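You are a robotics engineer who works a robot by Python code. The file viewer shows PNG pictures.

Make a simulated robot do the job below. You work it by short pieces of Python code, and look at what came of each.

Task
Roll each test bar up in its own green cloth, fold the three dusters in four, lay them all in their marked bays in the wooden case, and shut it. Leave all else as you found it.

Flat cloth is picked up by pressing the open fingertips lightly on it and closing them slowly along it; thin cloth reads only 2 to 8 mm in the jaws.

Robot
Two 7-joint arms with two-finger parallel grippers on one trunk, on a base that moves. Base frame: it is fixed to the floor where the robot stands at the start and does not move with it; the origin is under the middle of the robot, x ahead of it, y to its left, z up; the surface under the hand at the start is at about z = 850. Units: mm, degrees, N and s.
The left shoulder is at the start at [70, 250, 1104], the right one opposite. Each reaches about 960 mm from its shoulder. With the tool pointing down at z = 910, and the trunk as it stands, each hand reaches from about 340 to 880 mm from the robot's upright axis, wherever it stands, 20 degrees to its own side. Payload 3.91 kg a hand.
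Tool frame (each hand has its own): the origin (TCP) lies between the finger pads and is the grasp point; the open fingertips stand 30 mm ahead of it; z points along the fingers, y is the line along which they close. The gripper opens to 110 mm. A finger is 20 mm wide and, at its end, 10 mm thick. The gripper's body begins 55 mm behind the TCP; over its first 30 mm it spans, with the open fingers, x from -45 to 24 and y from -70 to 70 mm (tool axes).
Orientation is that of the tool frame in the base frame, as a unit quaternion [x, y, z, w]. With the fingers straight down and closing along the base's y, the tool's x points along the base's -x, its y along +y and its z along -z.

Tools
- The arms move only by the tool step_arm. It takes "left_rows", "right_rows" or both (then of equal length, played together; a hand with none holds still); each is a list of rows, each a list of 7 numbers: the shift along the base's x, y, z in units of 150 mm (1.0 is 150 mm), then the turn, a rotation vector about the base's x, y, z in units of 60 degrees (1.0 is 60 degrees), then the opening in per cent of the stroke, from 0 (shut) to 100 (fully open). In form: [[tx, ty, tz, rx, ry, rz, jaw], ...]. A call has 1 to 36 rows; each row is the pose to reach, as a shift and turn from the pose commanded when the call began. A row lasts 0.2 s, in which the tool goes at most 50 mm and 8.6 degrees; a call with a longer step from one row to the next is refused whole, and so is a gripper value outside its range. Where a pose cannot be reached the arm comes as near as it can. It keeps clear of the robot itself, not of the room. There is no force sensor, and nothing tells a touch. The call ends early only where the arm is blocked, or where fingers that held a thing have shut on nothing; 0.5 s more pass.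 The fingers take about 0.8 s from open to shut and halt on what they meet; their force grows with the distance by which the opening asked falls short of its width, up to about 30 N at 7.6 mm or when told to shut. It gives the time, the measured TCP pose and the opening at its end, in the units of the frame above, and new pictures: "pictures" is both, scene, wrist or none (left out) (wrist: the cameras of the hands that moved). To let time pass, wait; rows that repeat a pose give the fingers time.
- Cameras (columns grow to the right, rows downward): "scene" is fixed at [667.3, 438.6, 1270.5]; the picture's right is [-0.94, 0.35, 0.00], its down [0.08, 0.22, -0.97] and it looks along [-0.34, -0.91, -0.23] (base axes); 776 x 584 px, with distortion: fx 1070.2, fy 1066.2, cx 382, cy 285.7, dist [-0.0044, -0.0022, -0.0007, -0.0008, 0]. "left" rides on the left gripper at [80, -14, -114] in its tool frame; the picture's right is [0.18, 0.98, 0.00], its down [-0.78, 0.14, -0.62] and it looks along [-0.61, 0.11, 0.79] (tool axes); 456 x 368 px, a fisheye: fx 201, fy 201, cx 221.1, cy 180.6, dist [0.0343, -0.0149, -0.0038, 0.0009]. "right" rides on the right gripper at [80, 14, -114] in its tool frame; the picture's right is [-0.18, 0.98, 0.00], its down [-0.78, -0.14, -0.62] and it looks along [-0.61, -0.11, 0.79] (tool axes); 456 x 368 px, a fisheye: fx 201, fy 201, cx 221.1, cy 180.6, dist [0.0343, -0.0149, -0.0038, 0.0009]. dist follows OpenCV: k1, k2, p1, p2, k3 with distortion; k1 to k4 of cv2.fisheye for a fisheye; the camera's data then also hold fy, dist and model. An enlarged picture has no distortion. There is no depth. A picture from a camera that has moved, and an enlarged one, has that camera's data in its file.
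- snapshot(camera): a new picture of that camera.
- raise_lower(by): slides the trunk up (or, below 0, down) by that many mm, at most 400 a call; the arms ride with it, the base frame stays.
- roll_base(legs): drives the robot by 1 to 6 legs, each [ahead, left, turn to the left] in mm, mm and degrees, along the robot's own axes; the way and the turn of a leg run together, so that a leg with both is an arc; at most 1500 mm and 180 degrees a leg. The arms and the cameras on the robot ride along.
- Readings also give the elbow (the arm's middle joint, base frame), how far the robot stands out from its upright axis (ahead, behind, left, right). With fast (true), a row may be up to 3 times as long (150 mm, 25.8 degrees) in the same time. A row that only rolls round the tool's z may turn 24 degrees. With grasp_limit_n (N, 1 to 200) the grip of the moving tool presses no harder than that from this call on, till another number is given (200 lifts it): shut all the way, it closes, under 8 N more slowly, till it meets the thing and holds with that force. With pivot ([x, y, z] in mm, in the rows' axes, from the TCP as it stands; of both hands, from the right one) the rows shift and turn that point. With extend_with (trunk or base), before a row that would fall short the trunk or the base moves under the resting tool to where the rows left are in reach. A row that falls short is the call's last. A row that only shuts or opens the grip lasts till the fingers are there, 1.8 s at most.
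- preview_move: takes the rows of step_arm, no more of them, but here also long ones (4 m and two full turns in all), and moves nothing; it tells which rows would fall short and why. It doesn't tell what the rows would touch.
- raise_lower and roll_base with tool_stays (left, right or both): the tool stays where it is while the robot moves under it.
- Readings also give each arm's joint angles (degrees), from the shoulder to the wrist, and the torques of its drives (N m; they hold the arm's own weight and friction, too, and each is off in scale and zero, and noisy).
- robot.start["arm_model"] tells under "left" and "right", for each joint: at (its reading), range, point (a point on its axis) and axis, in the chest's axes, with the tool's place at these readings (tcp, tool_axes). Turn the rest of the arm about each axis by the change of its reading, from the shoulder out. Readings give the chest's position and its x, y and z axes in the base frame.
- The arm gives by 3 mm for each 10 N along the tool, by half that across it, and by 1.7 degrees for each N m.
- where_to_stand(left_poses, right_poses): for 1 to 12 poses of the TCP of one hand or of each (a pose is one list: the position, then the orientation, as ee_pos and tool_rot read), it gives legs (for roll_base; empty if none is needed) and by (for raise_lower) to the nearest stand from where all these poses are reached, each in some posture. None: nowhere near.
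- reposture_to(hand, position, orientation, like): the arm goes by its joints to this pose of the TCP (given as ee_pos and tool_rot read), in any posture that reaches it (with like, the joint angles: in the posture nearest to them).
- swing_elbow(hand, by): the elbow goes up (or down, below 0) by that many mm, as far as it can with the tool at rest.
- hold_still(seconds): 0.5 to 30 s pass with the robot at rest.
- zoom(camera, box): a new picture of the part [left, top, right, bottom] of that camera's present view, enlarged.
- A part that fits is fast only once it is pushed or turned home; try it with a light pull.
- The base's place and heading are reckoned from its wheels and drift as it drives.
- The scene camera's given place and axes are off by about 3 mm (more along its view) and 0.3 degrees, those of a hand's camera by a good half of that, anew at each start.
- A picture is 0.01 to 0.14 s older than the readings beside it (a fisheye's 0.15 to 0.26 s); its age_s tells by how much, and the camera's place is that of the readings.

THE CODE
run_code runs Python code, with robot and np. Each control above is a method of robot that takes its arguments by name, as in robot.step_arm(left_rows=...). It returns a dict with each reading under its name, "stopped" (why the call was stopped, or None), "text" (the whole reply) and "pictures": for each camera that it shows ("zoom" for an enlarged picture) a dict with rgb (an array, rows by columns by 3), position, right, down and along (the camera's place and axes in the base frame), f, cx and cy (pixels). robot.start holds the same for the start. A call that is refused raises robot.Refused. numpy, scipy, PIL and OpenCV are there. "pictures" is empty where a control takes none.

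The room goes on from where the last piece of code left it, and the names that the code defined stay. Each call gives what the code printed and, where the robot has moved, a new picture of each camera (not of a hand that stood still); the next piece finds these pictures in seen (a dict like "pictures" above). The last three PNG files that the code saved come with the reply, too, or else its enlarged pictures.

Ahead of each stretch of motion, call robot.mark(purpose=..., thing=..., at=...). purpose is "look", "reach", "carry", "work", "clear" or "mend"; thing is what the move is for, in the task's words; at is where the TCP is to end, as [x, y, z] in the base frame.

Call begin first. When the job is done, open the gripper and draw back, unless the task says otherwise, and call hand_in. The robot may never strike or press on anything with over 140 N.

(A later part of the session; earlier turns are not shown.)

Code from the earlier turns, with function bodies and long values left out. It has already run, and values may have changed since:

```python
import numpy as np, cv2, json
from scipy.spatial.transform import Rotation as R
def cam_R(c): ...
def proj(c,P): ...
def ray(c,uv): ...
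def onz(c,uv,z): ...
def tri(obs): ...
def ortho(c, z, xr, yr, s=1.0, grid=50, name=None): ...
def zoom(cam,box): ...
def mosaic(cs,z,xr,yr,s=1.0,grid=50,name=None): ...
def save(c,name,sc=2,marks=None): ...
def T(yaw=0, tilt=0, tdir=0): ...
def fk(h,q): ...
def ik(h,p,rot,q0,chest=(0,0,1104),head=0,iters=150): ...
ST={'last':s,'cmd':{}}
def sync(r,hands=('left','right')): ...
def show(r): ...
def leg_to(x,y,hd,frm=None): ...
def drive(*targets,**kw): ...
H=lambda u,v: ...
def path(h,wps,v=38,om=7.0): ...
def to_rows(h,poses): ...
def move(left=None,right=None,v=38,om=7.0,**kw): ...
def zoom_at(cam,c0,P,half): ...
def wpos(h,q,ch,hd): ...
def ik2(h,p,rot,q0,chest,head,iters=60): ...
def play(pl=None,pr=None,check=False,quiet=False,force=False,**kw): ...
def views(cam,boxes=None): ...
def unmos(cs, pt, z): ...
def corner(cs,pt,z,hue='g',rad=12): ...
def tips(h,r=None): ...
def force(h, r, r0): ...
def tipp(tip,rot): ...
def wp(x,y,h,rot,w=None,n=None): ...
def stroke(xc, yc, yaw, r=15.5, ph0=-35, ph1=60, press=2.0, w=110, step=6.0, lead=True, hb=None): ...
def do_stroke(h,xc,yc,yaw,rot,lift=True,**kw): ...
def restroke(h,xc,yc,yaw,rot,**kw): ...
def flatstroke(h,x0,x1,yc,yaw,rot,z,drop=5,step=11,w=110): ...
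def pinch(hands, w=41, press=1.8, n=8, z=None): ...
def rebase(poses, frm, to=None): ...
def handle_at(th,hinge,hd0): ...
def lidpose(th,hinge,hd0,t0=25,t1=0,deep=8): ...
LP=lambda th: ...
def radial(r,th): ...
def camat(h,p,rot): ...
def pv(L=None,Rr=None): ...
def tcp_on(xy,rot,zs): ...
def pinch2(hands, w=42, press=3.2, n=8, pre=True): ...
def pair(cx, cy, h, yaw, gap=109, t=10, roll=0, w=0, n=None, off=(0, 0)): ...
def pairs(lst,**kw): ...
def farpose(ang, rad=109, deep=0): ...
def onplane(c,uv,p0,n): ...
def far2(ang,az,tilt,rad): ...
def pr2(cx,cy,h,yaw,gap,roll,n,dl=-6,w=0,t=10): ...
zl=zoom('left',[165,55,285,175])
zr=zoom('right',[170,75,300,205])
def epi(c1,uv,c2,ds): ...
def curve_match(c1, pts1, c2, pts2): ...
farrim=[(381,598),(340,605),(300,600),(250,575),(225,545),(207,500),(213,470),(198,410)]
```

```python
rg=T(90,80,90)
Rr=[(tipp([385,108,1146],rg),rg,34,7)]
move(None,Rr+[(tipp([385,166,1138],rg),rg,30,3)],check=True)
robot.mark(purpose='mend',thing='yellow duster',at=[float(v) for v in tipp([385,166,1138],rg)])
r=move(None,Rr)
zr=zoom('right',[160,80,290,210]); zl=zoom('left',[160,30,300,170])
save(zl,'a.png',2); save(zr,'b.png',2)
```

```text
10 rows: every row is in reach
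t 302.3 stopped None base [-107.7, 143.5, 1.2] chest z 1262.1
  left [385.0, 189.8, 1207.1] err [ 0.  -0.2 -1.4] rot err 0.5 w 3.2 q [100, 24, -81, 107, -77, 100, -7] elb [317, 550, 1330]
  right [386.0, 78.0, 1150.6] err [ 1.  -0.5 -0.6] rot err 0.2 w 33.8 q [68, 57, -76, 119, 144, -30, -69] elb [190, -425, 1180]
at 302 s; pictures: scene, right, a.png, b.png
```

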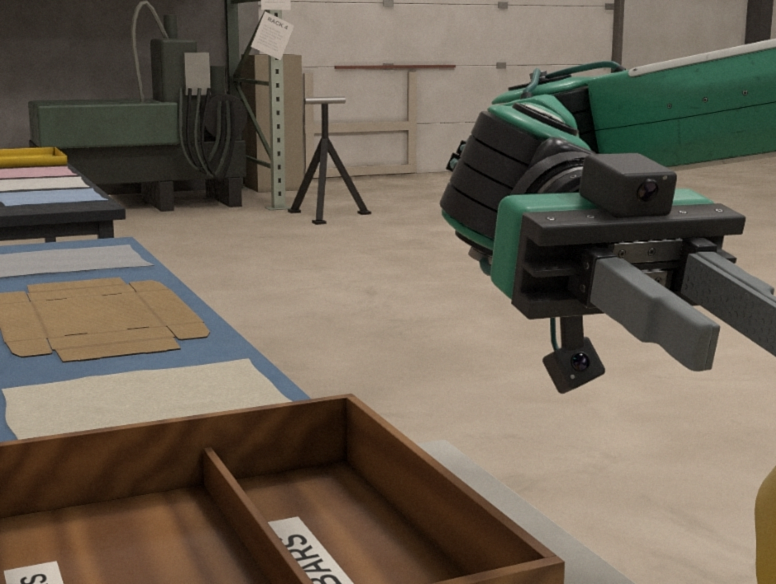

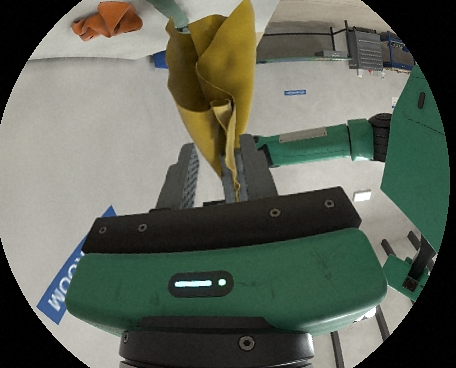

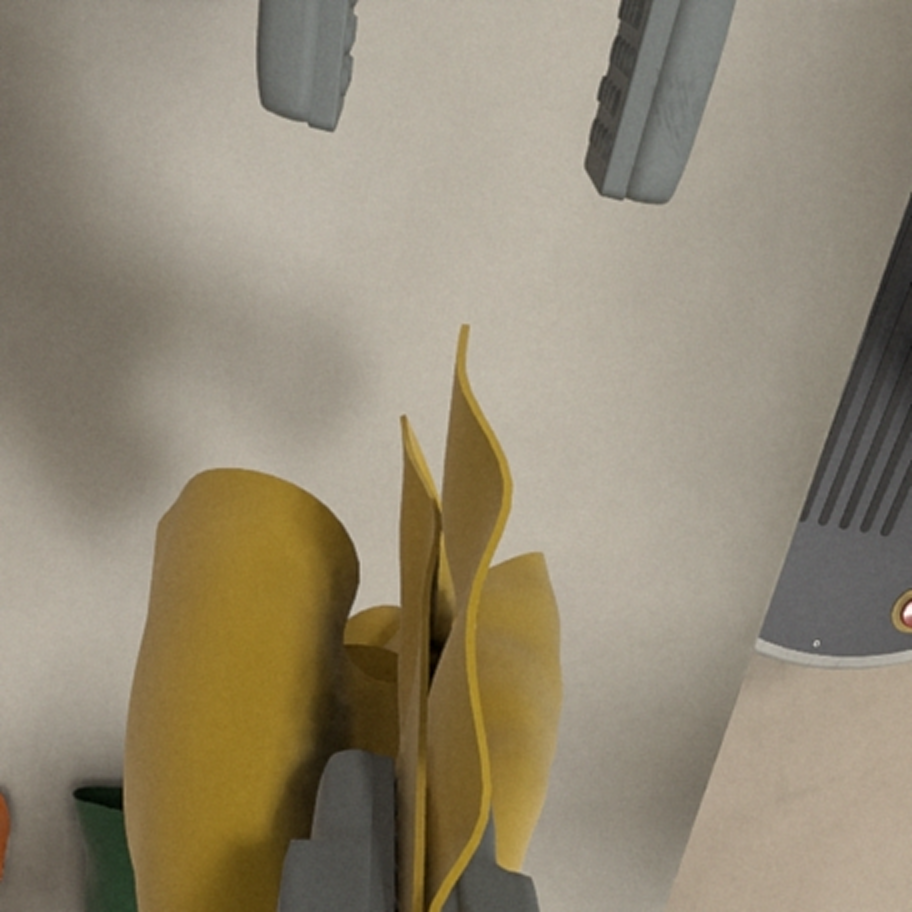

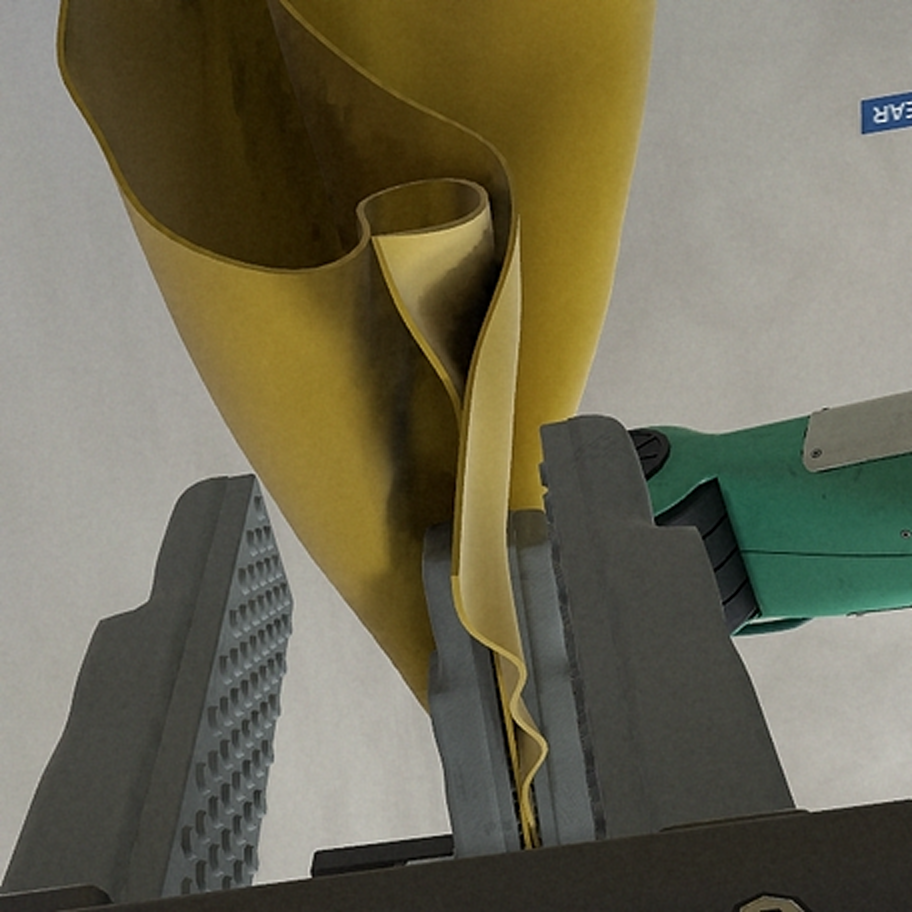

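```python
def tipsat(p,rot,w): return np.array(p)+rot.apply([[sx*10,sy*yy,30] for sx in (1,-1) for sy in (1,-1) for yy in (w/2,w/2+10)])
save(zl,'a.png',2,marks=np.vstack([tips('right'),tipsat(tipp([384,165,1137],rg),rg,32)]))
```

```text
at 302 s; pictures: a.png
```

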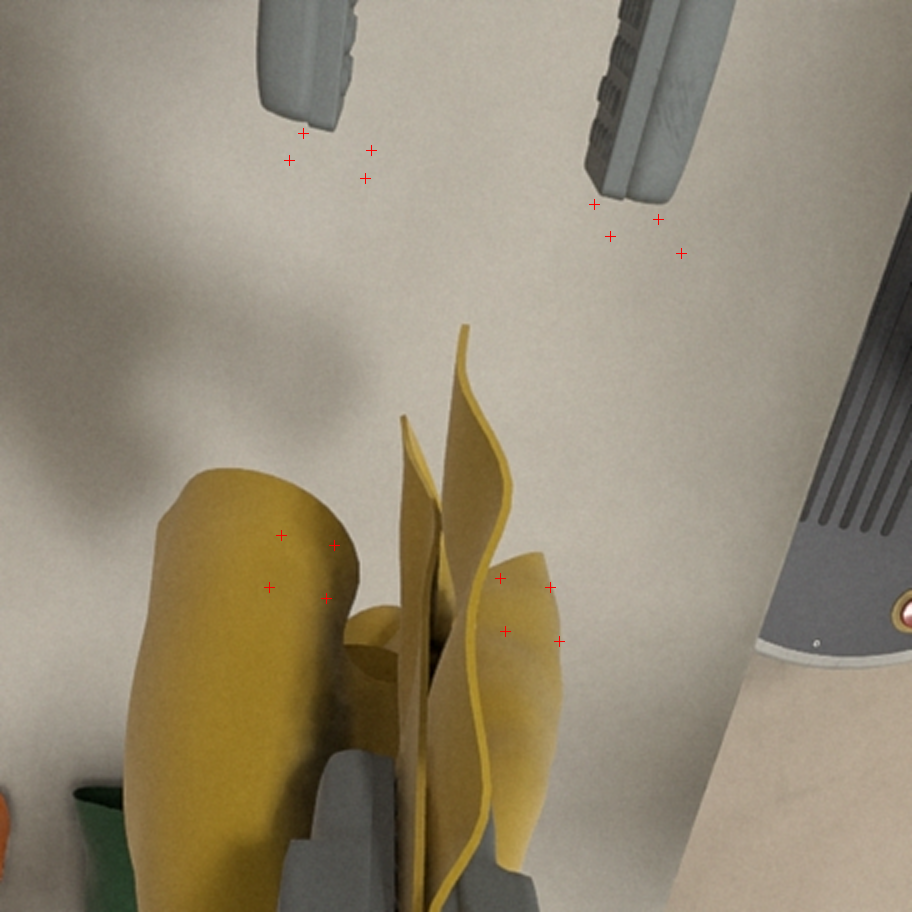

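```python
pg=tipp([382,171,1137],rg)
r=move(None,[(pg,rg,28,4),(pg,rg,0,4)])
zr=zoom('right',[150,60,300,210]); zl=zoom('left',[160,30,300,170])
save(zl,'a.png',2); save(zr,'b.png',2)
```

```text
t 305.2 stopped None base [-107.7, 143.5, 1.3] chest z 1262.1
  left [385.2, 190.2, 1207.0] err [ 0.2  0.2 -1.5] rot err 0.5 w 3.2 q [100, 24, -81, 107, -77, 100, -7] elb [317, 550, 1330]
  right [382.9, 141.0, 1141.6] err [ 0.9 -0.5 -0.6] rot err 0.4 w 2.7 q [70, 49, -81, 119, 137, -23, -62] elb [235, -387, 1173]
at 305 s; pictures: scene, right, a.png, b.png
```

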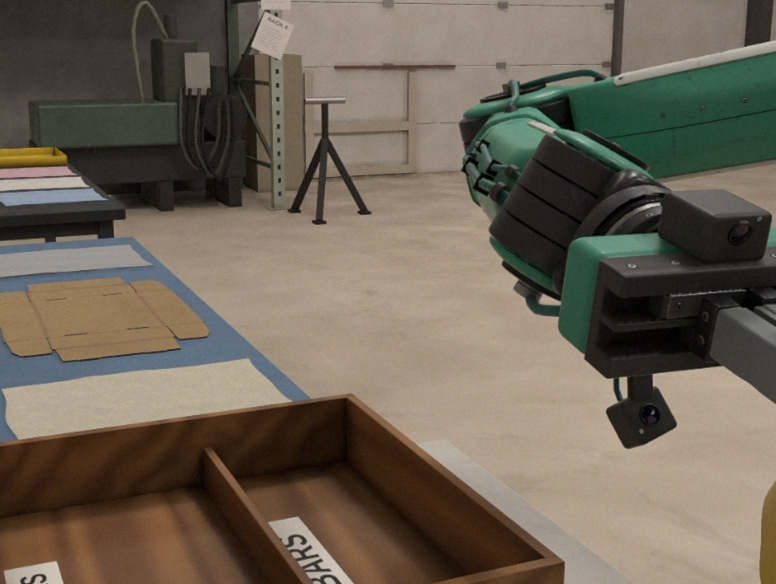

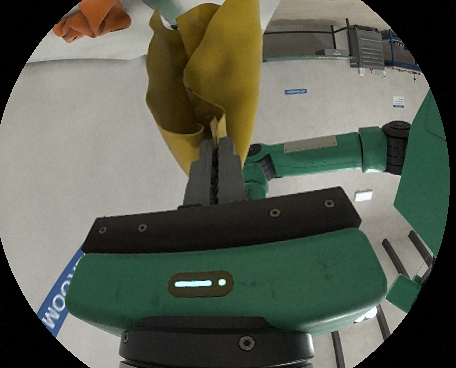

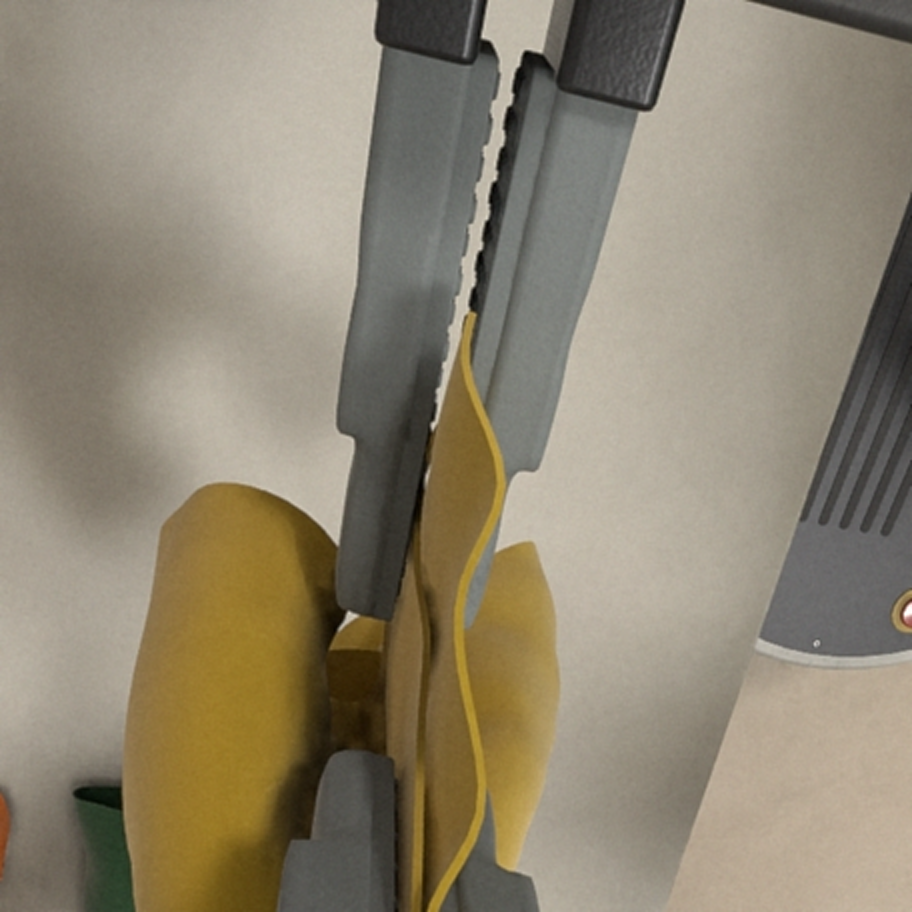

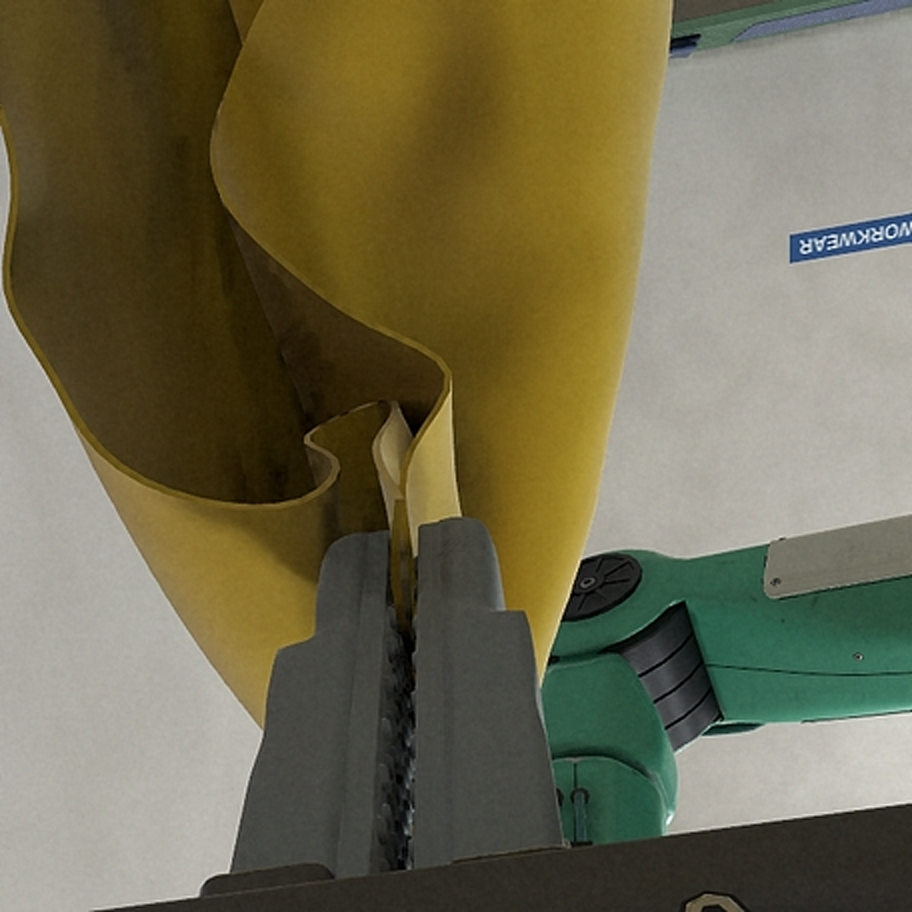

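```python
pR,rR,_=ST['cmd']['right']; pL,rL,_=ST['cmd']['left']
piv=np.array([382,171,1137.]); piv2=np.array([382,175,1185.])
def rig(p,r,th,f):
    Q=R.from_euler('x',-th,degrees=True); return piv+(piv2-piv)*f+Q.apply(p-piv),Q*r
Lw=[(*rig(pL,rL,th,f),0,3) for th,f in ((18,.33),(37,.67),(55,1))]
Rw=[(*rig(pR,rR,th,f),0,3) for th,f in ((18,.33),(37,.67),(55,1))]
pe,re_=Lw[-1][:2]
Lw+=[(pe+re_.apply([0,0,-8]),re_,44,2),(pe+np.array([0,85,5]),re_,60,4)]
print(pe,Lw[-1][0])
move(Lw,Rw,check=True)
robot.mark(purpose='mend',thing='yellow duster',at=[float(v) for v in Lw[-1][0]])
r=move(Lw,Rw)
r=robot.hold_still(seconds=0.5); ST['last']=r
zr=zoom('right',[130,30,310,210]); zl=zoom('left',[130,20,320,210])
save(zl,'a.png',2); save(zr,'b.png',2)
```

```text
[ 385.          244.46732346 1210.44682636] [ 385.          329.46732346 1215.44682636]
15 rows: every row is in reach
t 309.3 stopped None base [-107.7, 143.5, 1.3] chest z 1262.3
  left [385.5, 328.9, 1214.7] err [ 0.5 -0.6 -0.7] rot err 0.2 w 59.9 q [70, 61, -55, 116, -57, 66, -41] elb [146, 741, 1201]
  right [382.1, 162.2, 1211.8] err [ 0.1 -0.1 -0.4] rot err 0.2 w 2.7 q [123, 28, -110, 111, 123, -53, -16] elb [276, -269, 1455]
at 310 s; pictures: scene, right, left, a.png, b.png
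```

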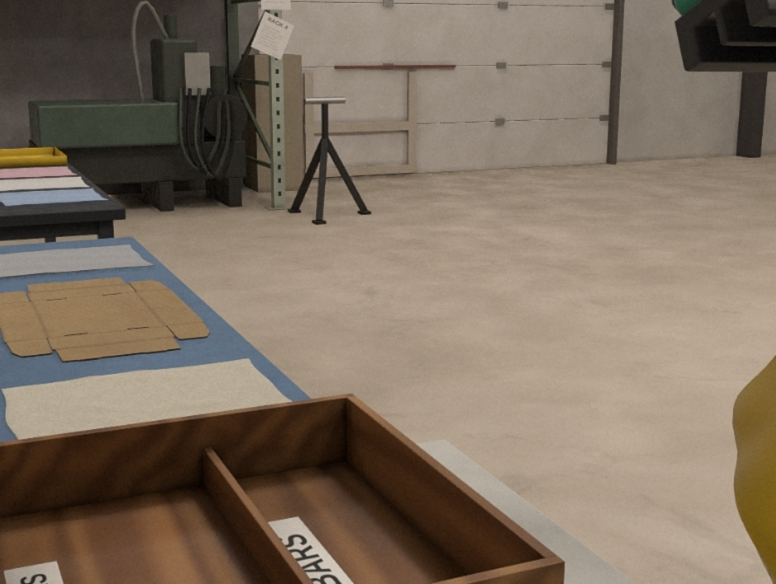

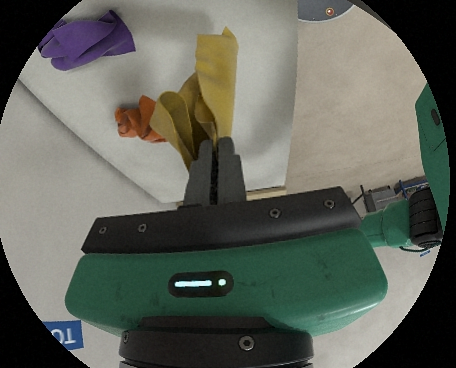

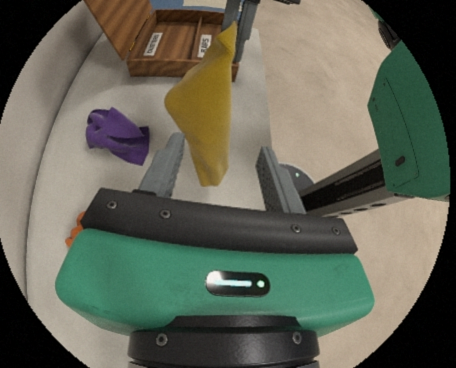

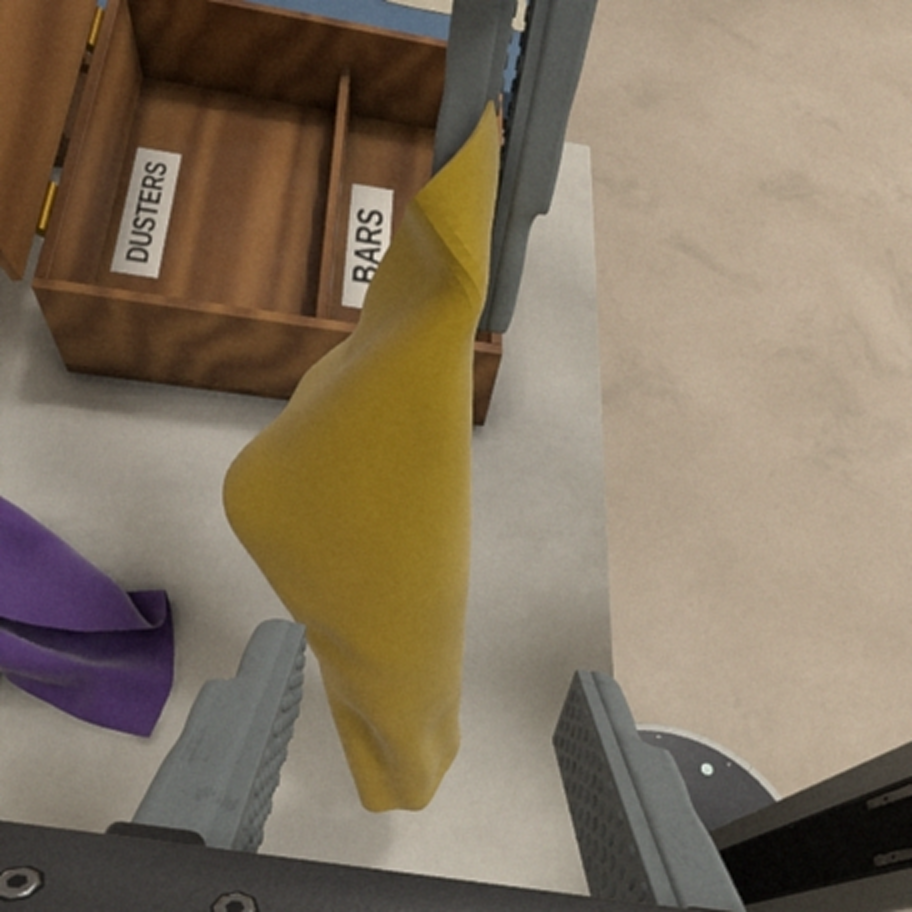

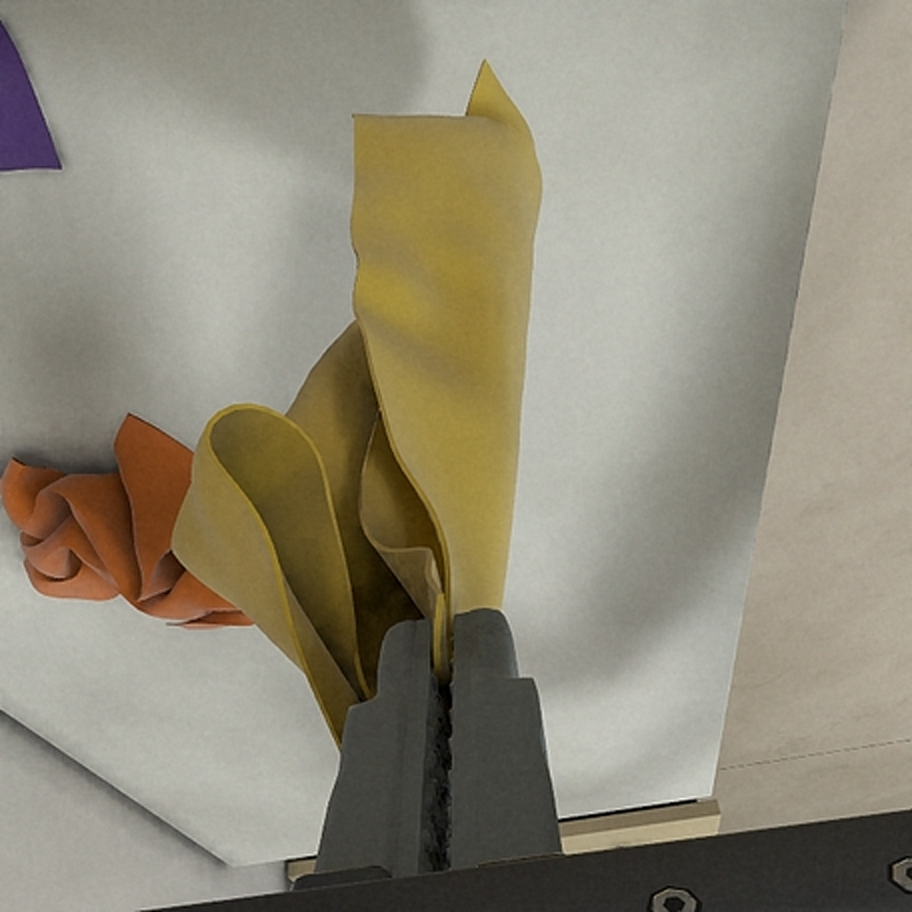

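```python
cs=robot.snapshot(camera='scene')['pictures']['scene']
print('lobe',tri([(zl,H(225,490)),(zr,H(173,545))]))
print('dogear',tri([(zl,H(415,198)),(zr,H(330,730))]))
print('bottom',tri([(zl,H(395,808)),(zr,H(485,62))]))
for uv in [(250,405),(205,440),(310,435),(270,540),(340,560),(305,650),(355,115),(485,62)]:
    d=ray(zr,H(*uv))[0]; P=np.array(zr['position'])+np.outer([180,210,240,270,300],d)
    print(uv,[(p.round().tolist(),q.round().tolist(),(s*2).round().tolist()) for p,q,s in zip(P,proj(cs,P),proj(zl,P))])
save(zoom('scene',[626,330,776,584]),'a.png',1)
```

```text
lobe (array([ 465.2,  194.2, 1112.1]), array([0.5, 0.5]))
dogear (array([ 405.9,  158.4, 1205.8]), array([0.3, 0.3]))
bottom (array([356.1, 221.8, 789.5]), array([9.1, 9.1]))
(250, 405) [([416.0, 138.0, 1138.0], [739.0, 405.0], [373.0, 349.0]), ([424.0, 155.0, 1114.0], [745.0, 486.0], [345.0, 426.0]), ([433.0, 171.0, 1090.0], [751.0, 572.0], [319.0, 495.0]), ([441.0, 187.0, 1066.0], [758.0, 664.0], [297.0, 557.0]), ([449.0, 204.0, 1043.0], [765.0, 762.0], [276.0, 612.0])]
(205, 440) [([426.0, 140.0, 1143.0], [720.0, 396.0], [346.0, 334.0]), ([436.0, 157.0, 1120.0], [722.0, 477.0], [314.0, 413.0]), ([446.0, 174.0, 1097.0], [724.0, 563.0], [286.0, 483.0]), ([456.0, 190.0, 1074.0], [727.0, 656.0], [260.0, 546.0]), ([466.0, 207.0, 1052.0], [729.0, 757.0], [237.0, 602.0])]
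(310, 435) [([406.0, 146.0, 1140.0], [776.0, 402.0], [397.0, 364.0]), ([413.0, 164.0, 1117.0], [790.0, 483.0], [371.0, 444.0]), ([419.0, 181.0, 1093.0], [805.0, 570.0], [347.0, 516.0]), ([426.0, 199.0, 1070.0], [820.0, 664.0], [326.0, 580.0]), ([432.0, 216.0, 1047.0], [837.0, 764.0], [307.0, 638.0])]
(270, 540) [([419.0, 158.0, 1155.0], [773.0, 377.0], [361.0, 347.0]), ([428.0, 178.0, 1134.0], [788.0, 458.0], [328.0, 432.0]), ([437.0, 198.0, 1113.0], [803.0, 547.0], [298.0, 509.0]), ([445.0, 217.0, 1092.0], [820.0, 644.0], [271.0, 579.0]), ([454.0, 237.0, 1071.0], [838.0, 752.0], [247.0, 643.0])]
(340, 560) [([406.0, 166.0, 1157.0], [821.0, 373.0], [397.0, 365.0]), ([412.0, 186.0, 1137.0], [845.0, 453.0], [367.0, 454.0]), ([418.0, 207.0, 1116.0], [872.0, 542.0], [341.0, 534.0]), ([425.0, 228.0, 1096.0], [902.0, 640.0], [317.0, 607.0]), ([431.0, 249.0, 1075.0], [935.0, 748.0], [295.0, 673.0])]
(305, 650) [([417.0, 175.0, 1173.0], [819.0, 340.0], [363.0, 340.0]), ([425.0, 198.0, 1155.0], [845.0, 418.0], [327.0, 434.0]), ([434.0, 221.0, 1137.0], [874.0, 506.0], [293.0, 520.0]), ([442.0, 243.0, 1119.0], [907.0, 604.0], [263.0, 600.0]), ([450.0, 266.0, 1101.0], [944.0, 717.0], [234.0, 674.0])]
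(355, 115) [([384.0, 105.0, 1114.0], [746.0, 426.0], [452.0, 356.0]), ([387.0, 116.0, 1086.0], [752.0, 500.0], [434.0, 424.0]), ([390.0, 127.0, 1058.0], [759.0, 576.0], [418.0, 483.0]), ([392.0, 138.0, 1030.0], [765.0, 653.0], [405.0, 535.0]), ([395.0, 148.0, 1002.0], [772.0, 732.0], [392.0, 581.0])]
(485, 62) [([360.0, 103.0, 1112.0], [788.0, 420.0], [505.0, 366.0]), ([359.0, 113.0, 1084.0], [802.0, 491.0], [491.0, 434.0]), ([358.0, 124.0, 1056.0], [815.0, 564.0], [479.0, 493.0]), ([357.0, 134.0, 1028.0], [829.0, 636.0], [469.0, 544.0]), ([356.0, 144.0, 1000.0], [843.0, 710.0], [460.0, 589.0])]
at 312 s; pictures: a.png
```

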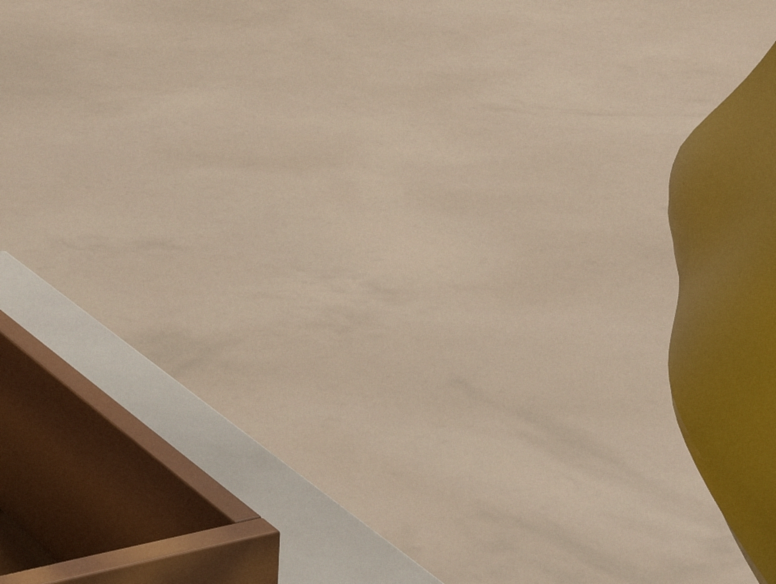

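```python
r2=T(135,35,-45)
Rw=[(tipp([440,70,1195],r2),r2,0,11)]
rl=T(150,50,250)
Lw=[(tipp([480,260,1150],rl),rl,60,11)]
move(Lw,Rw,check=True)
```

```text
12 rows: every row is in reach
at 313 s; pictures: scene
```

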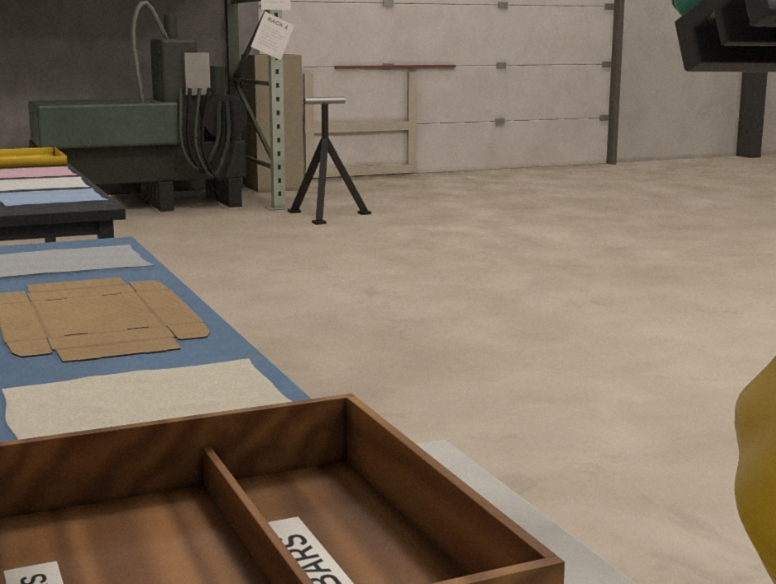

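```python
robot.mark(purpose='mend',thing='yellow duster',at=[float(v) for v in Rw[-1][0]])
r=move(None,Rw)
r=robot.hold_still(seconds=0.5); ST['last']=r
cl=robot.snapshot(camera='left')['pictures']['left']; cr=robot.snapshot(camera='right')['pictures']['right']; cs=robot.snapshot(camera='scene')['pictures']['scene']
zl=zoom_at('left',cl,[440,70,1110],65); zr=zoom('right',[130,30,310,210])
save(zl,'a.png',2); save(zr,'b.png',2)
```

```text
t 315.7 stopped None base [-107.7, 143.5, 1.3] chest z 1262.8
  left [385.2, 329.5, 1214.5] err [ 0.2  0.  -0.9] rot err 0.1 w 59.9 q [70, 61, -55, 116, -57, 66, -41] elb [146, 741, 1201]
  right [427.7, 82.3, 1219.5] err [-0.1  0.1 -0.1] rot err 0.3 w 2.7 q [135, 12, -121, 110, 101, -84, -50] elb [253, -164, 1536]
at 316 s; pictures: scene, right, a.png, b.png
```

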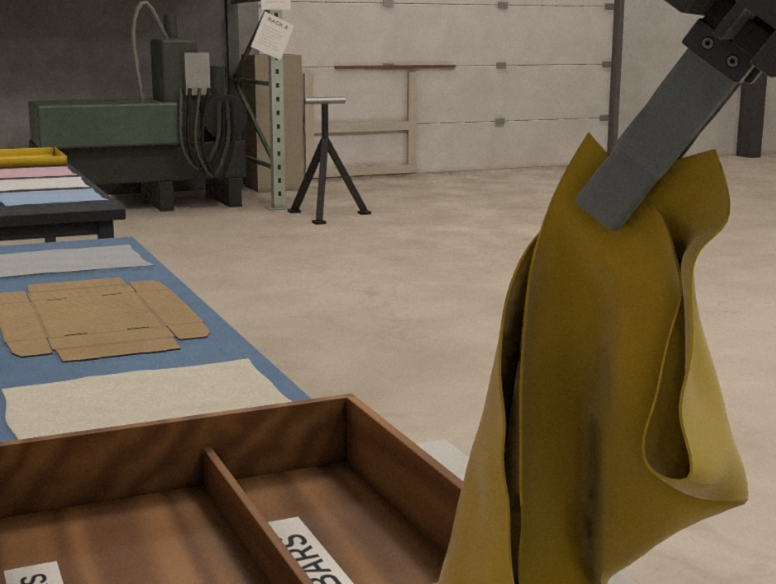

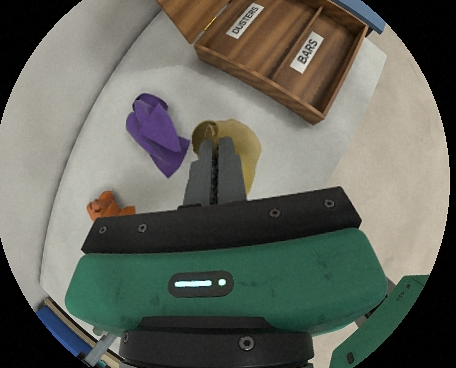

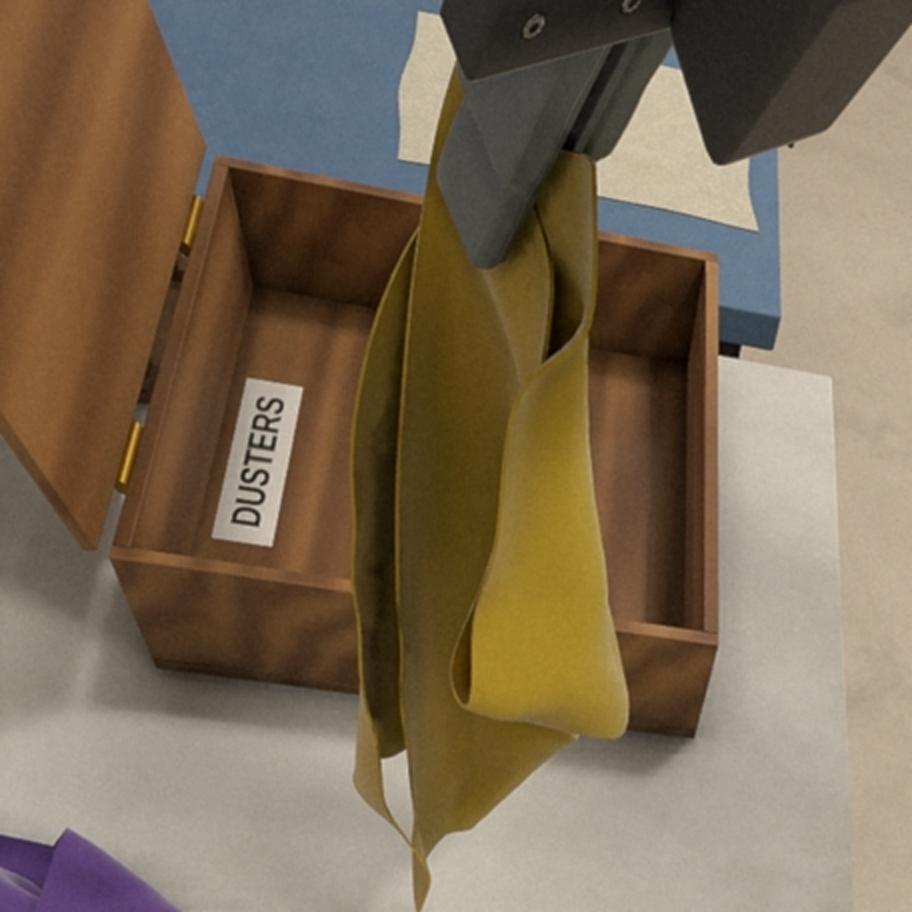

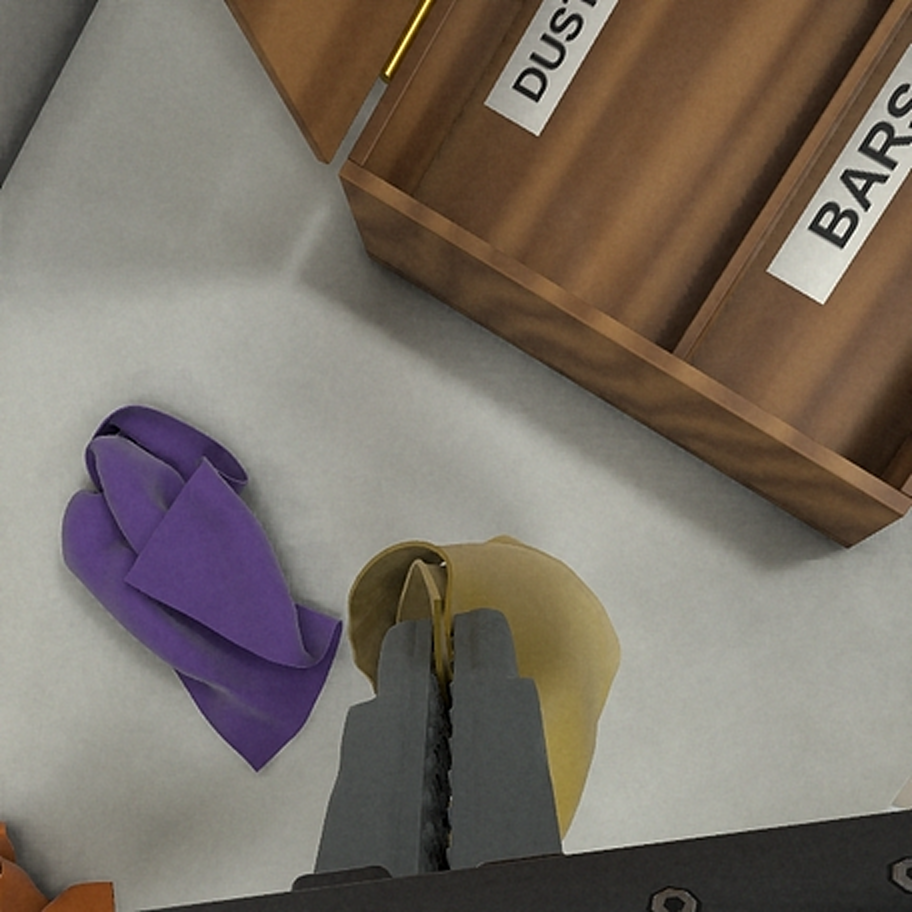

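```python
for nm,a,b in [('loop bottom',(672,480),(466,706)),('kink',(746,499),(622,735)),('outer leg',(681,400),(495,560)),('inner leg',(645,435),(453,670)),('top bend',(728,212),(590,335)),('corner',(589,134),(452,70)),('neck',(683,265),(520,400))]:
    print(nm,tri([(cs,a),(zl,H(*b))]))
def cm(c1,pts1,c2,pts2,f1=lambda a:a,f2=lambda b:H(*b)):
    pts2=np.array(pts2,float); D=np.vstack([np.linspace(pts2[i],pts2[i+1],30) for i in range(len(pts2)-1)])
    for a in pts1:
        res=[tri([(c1,f1(a)),(c2,f2(b))]) for b in D]; e=np.array([q[1][0] for q in res]); i=e.argmin(); print(a,res[i],D[i].round())
print('outer leg'); cm(cs,[(690,470),(683,420),(685,350),(683,280)],zl,[(470,705),(473,610),(495,560),(505,470),(515,405),(560,355)])
print('inner leg'); cm(cs,[(655,472),(644,440),(655,390),(672,330)],zl,[(466,706),(453,680),(458,640),(475,600),(495,555)])
```

```text
loop bottom (array([ 442.6,  139.9, 1111.2]), array([2., 2.]))
kink (array([ 390. ,  116.4, 1086.7]), array([0.3, 0.3]))
outer leg (array([ 434.1,  123.9, 1141.4]), array([4.6, 4.6]))
inner leg (array([ 448.4,  134.6, 1123.9]), array([6., 6.]))
top bend (array([ 413.9,  122.2, 1205.7]), array([1., 1.]))
corner (array([ 451.3,   87.8, 1229.8]), array([3.8, 3.8]))
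neck (array([ 429.9,  119.2, 1186.8]), array([0.7, 0.7]))
outer leg
(690, 470) (array([ 439.8,  143.8, 1118.1]), array([0.2, 0.1])) [470. 692.]
(683, 420) (array([ 439.8,  137.8, 1135. ]), array([0.1, 0.1])) [472. 630.]
(685, 350) (array([ 433.8,  128.3, 1157.8]), array([0.1, 0.1])) [498. 535.]
(683, 280) (array([ 431.3,  121. , 1182.2]), array([0.1, 0.1])) [513. 421.]
inner leg
(655, 472) (array([ 446.9,  133.2, 1114. ]), array([0.1, 0.1])) [454. 673.]
(644, 440) (array([ 445.1,  122.7, 1122.3]), array([0.1, 0.1])) [464. 626.]
(655, 390) (array([ 437.8,  117.4, 1139.3]), array([0.1, 0.1])) [489. 567.]
(672, 330) (array([ 436.3,  129.9, 1160.6]), array([6.4, 6.4])) [495. 555.]
at 316 s; pictures: none, as the robot has not moved
```

```python
rn=T(203,62,203); tn=np.array([416,123,1115.]); zt=rn.apply([0,0,1])
Lw=[(tipp([480,235,1170],T(150,55,235)),T(150,55,235),50,9),(tipp(tn-58*zt,rn),rn,46,8)]
move(Lw+[(tipp(tn,rn),rn,44,3)],None,check=True)
robot.mark(purpose='mend',thing='yellow duster',at=[float(v) for v in tipp(tn,rn)])
r=move(Lw,None)
zl=zoom('left',[150,60,300,210]); save(zl,'a.png',2,marks=tipsat(tipp(tn,rn),rn,44))
```

```text
26 rows: every row is in reach
t 324.2 stopped None base [-107.7, 143.5, 1.3] chest z 1262.7
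  left [487.9, 153.1, 1155.3] err [ 0.4 -0.3 -1. ] rot err 0.2 w 47.9 q [90, 10, -92, 54, -30, 111, 76] elb [350, 453, 1259]
  right [428.0, 80.7, 1219.3] err [ 0.2 -1.5 -0.3] rot err 0.5 w 2.7 q [135, 12, -121, 110, 101, -84, -50] elb [252, -164, 1536]
at 324 s; pictures: scene, left, a.png
```

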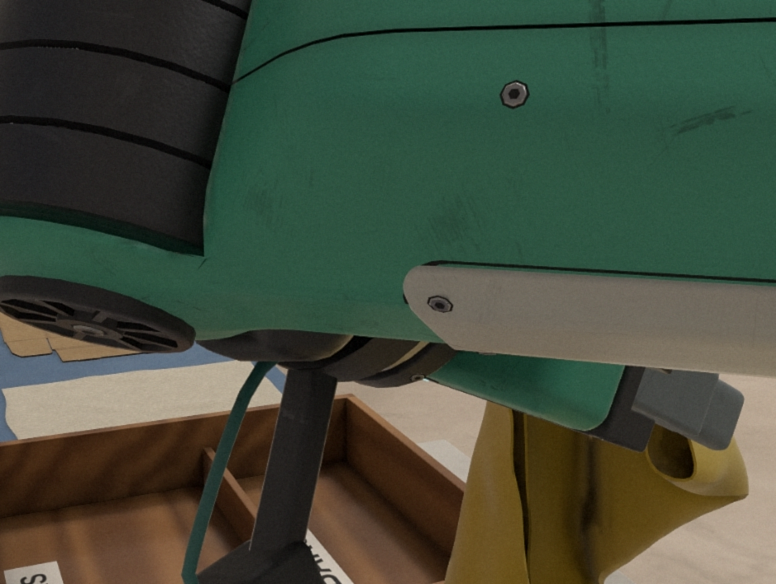

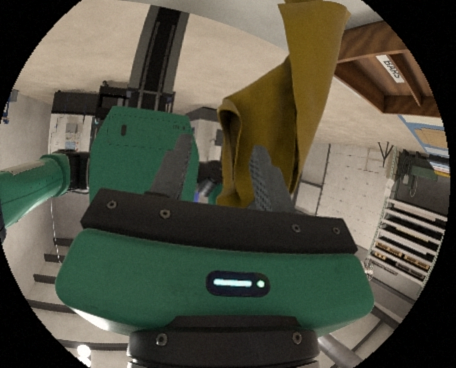

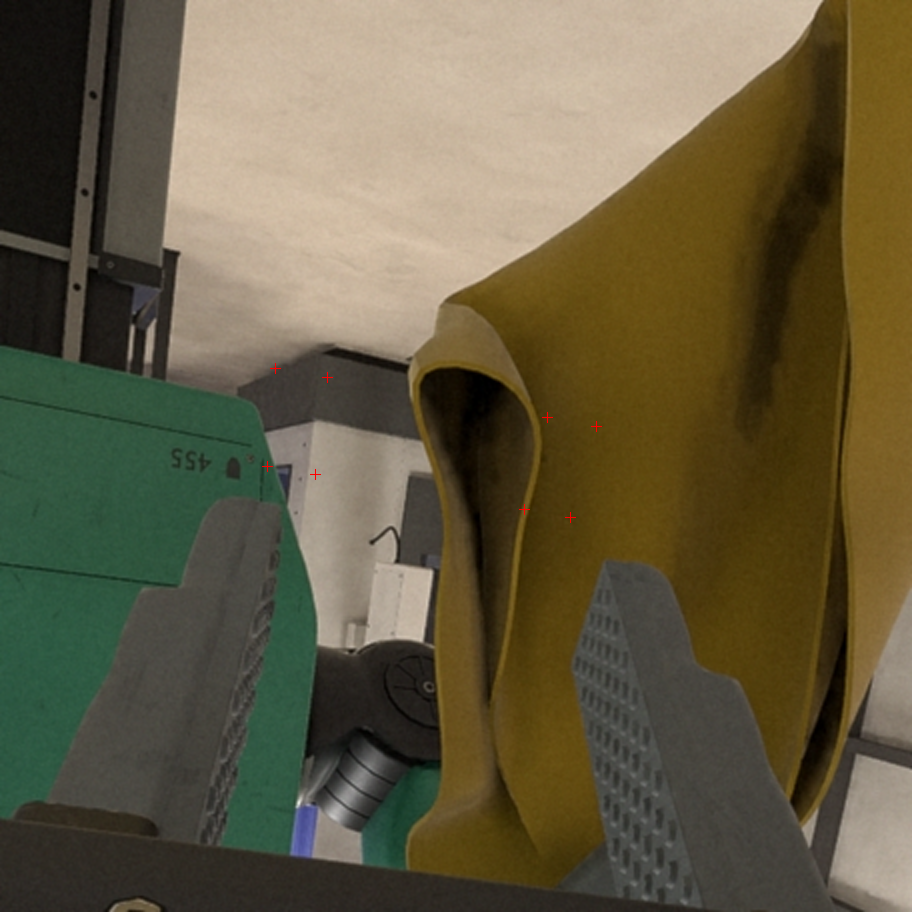

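```python
tn2=tn+rn.apply([0,6,0])
r=move([(tipp(tn2-35*zt,rn),rn,46,2),(tipp(tn2,rn),rn,44,2),(None,None,0,5)],None)
zl=zoom('left',[150,60,300,210]); save(zl,'a.png',2)
```

```text
t 327.2 stopped None base [-107.7, 143.5, 1.3] chest z 1263.5
  left [442.4, 127.6, 1128.4] err [-0.3 -0.2 -0.7] rot err 0.3 w 2.9 q [88, 12, -93, 65, -30, 101, 79] elb [346, 471, 1248]
  right [428.1, 80.7, 1219.2] err [ 0.3 -1.5 -0.4] rot err 0.5 w 2.7 q [135, 12, -121, 110, 101, -84, -50] elb [253, -164, 1537]
at 327 s; pictures: scene, left, a.png
```

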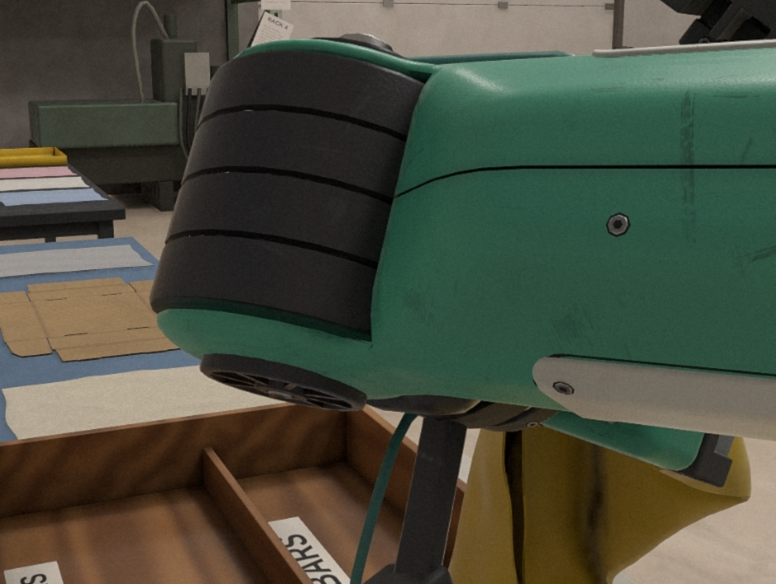

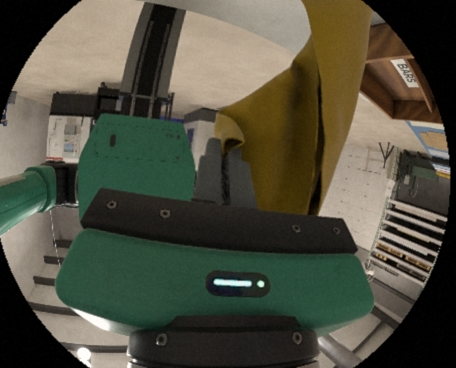

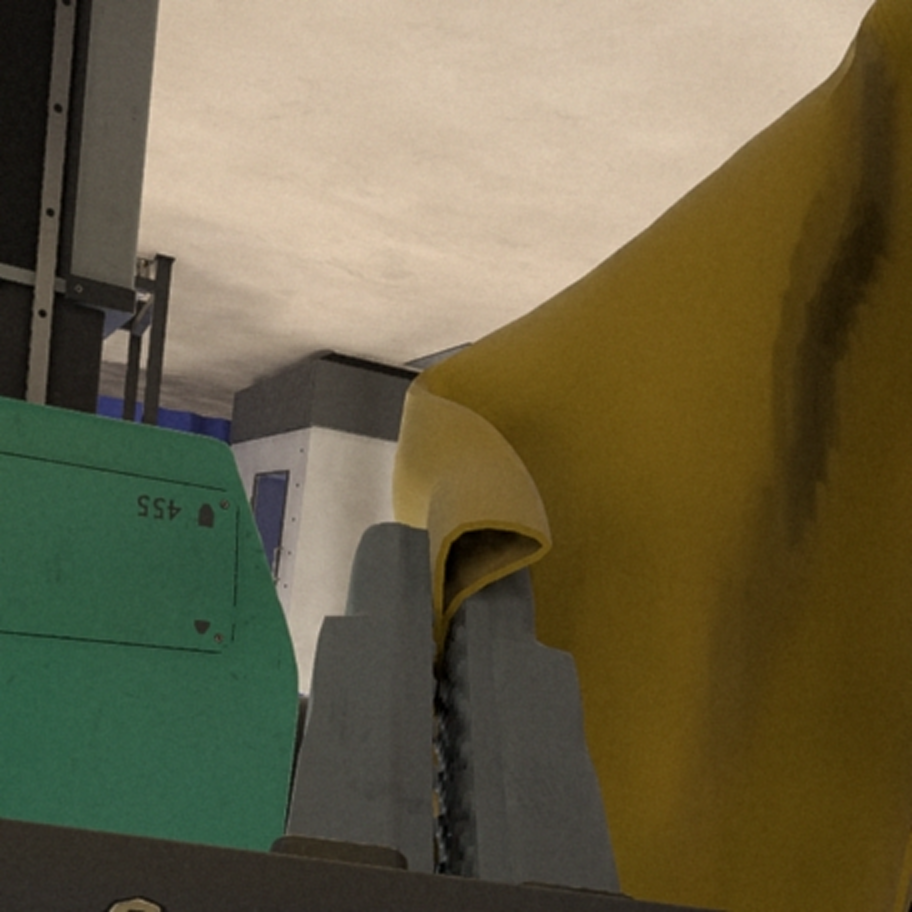

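```python
K=[(95,-18,(410,105,1190),(10,68,-66),200,58,6),(50,0,(365,160,1182),(60,62,-42),196,48,6),(15,8,(320,215,1175),(92,25,-15),188,28,5),(3,10,(296,250,1168),(101,5,0),183,10,4)]
Rw=[];Lw=[]
for ya,ti,tp,rel,yl,tl,n in K:
    a=T(ya,ti,ya); b=T(yl,tl,yl)
    Rw.append((tipp(tp,a),a,0,n+1)); Lw.append((tipp(np.array(tp)+rel,b),b,0,n+1))
pl=path('left',Lw); pr=path('right',Rw); print(len(pl),len(pr))
print([round(float(np.linalg.norm((a[0]+a[1].apply([0,0,30]))-(b[0]+b[1].apply([0,0,30]))))) for a,b in zip(pl,pr)])
move(Lw,Rw,check=True)
```

```text
25 25
[95, 95, 95, 95, 95, 95, 95, 95, 95, 95, 95, 96, 96, 96, 96, 95, 95, 95, 95, 97, 98, 99, 100, 100, 101]
25 rows: every row is in reach
at 327 s; pictures: scene
```

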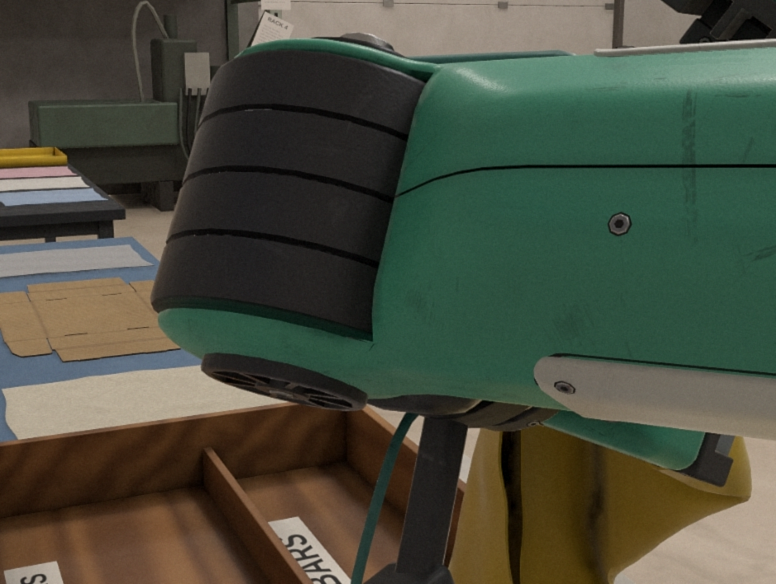

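```python
def hand_boxes(h,w):
    s=-14 if h=='left' else 14
    return [((-10,10),(w/2,w/2+16),(-55,30)),((-10,10),(-w/2-16,-w/2),(-55,30)),((-22,24),(-72,72),(-120,-55)),((-47,-20),(-22,22),(-100,-55)),((-42,42),(-42,42),(-250,-120)),((30,104),(s-18,s+18),(-150,-95))]
def hand_pts(h,w,step=10):
    P=[]
    for b in hand_boxes(h,w):
        g=[np.linspace(a[0],a[1],max(2,int((a[1]-a[0])/step)+1)) for a in b]; G=np.stack(np.meshgrid(*g),-1).reshape(-1,3)
        on=np.zeros(len(G),bool)
        for k in range(3): on|=(G[:,k]==g[k][0])|(G[:,k]==g[k][-1])
        P.append(G[on])
    return np.vstack(P)
def hand_gap(a,b):
    P=b[1].inv().apply(a[1].apply(hand_pts('left',a[2]))+a[0]-b[0]); d=1e9
    for bx in hand_boxes('right',b[2]):
        lo=np.array([q[0] for q in bx]);hi=np.array([q[1] for q in bx])
        d=min(d,np.linalg.norm(np.maximum(0,np.maximum(lo-P,P-hi)),axis=1).min())
    return round(float(d))
def gaps(L=None,Rr=None):
    pl=path('left',L) if L else [tuple(ST['cmd']['left'])]; pr=path('right',Rr) if Rr else [tuple(ST['cmd']['right'])]
    n=max(len(pl),len(pr)); pl+= [pl[-1]]*(n-len(pl)); pr+=[pr[-1]]*(n-len(pr))
    return [hand_gap(a,b) for a,b in zip(pl,pr)]
print(gaps(Lw,Rw))
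```

```text
[46, 48, 52, 50, 49, 47, 47, 52, 58, 62, 63, 64, 65, 67, 67, 65, 64, 61, 59, 57, 53, 49, 44, 40, 38]
at 327 s; pictures: none, as the robot has not moved
```

```python
robot.mark(purpose='work',thing='yellow duster',at=[float(v) for v in Rw[-1][0]])
r=move(Lw,Rw)
r=robot.hold_still(seconds=0.5); ST['last']=r
zl=zoom('left',[130,50,320,240]); zr=zoom('right',[120,50,310,240]); save(zl,'a.png',2); save(zr,'b.png',2)
```

```text
t 332.9 stopped None base [-107.7, 143.5, 1.3] chest z 1262.9
  left [401.8, 256.3, 1196.1] err [-0.4  1.  -1.4] rot err 0.2 w 2.9 q [108, 32, -94, 103, -65, 95, 73] elb [283, 597, 1368]
  right [291.4, 249.3, 1197.5] err [ 0.6 -0.4 -0. ] rot err 0.4 w 2.7 q [147, -4, -119, 111, 134, -52, 84] elb [188, -55, 1592]
at 334 s; pictures: scene, right, left, a.png, b.png
```

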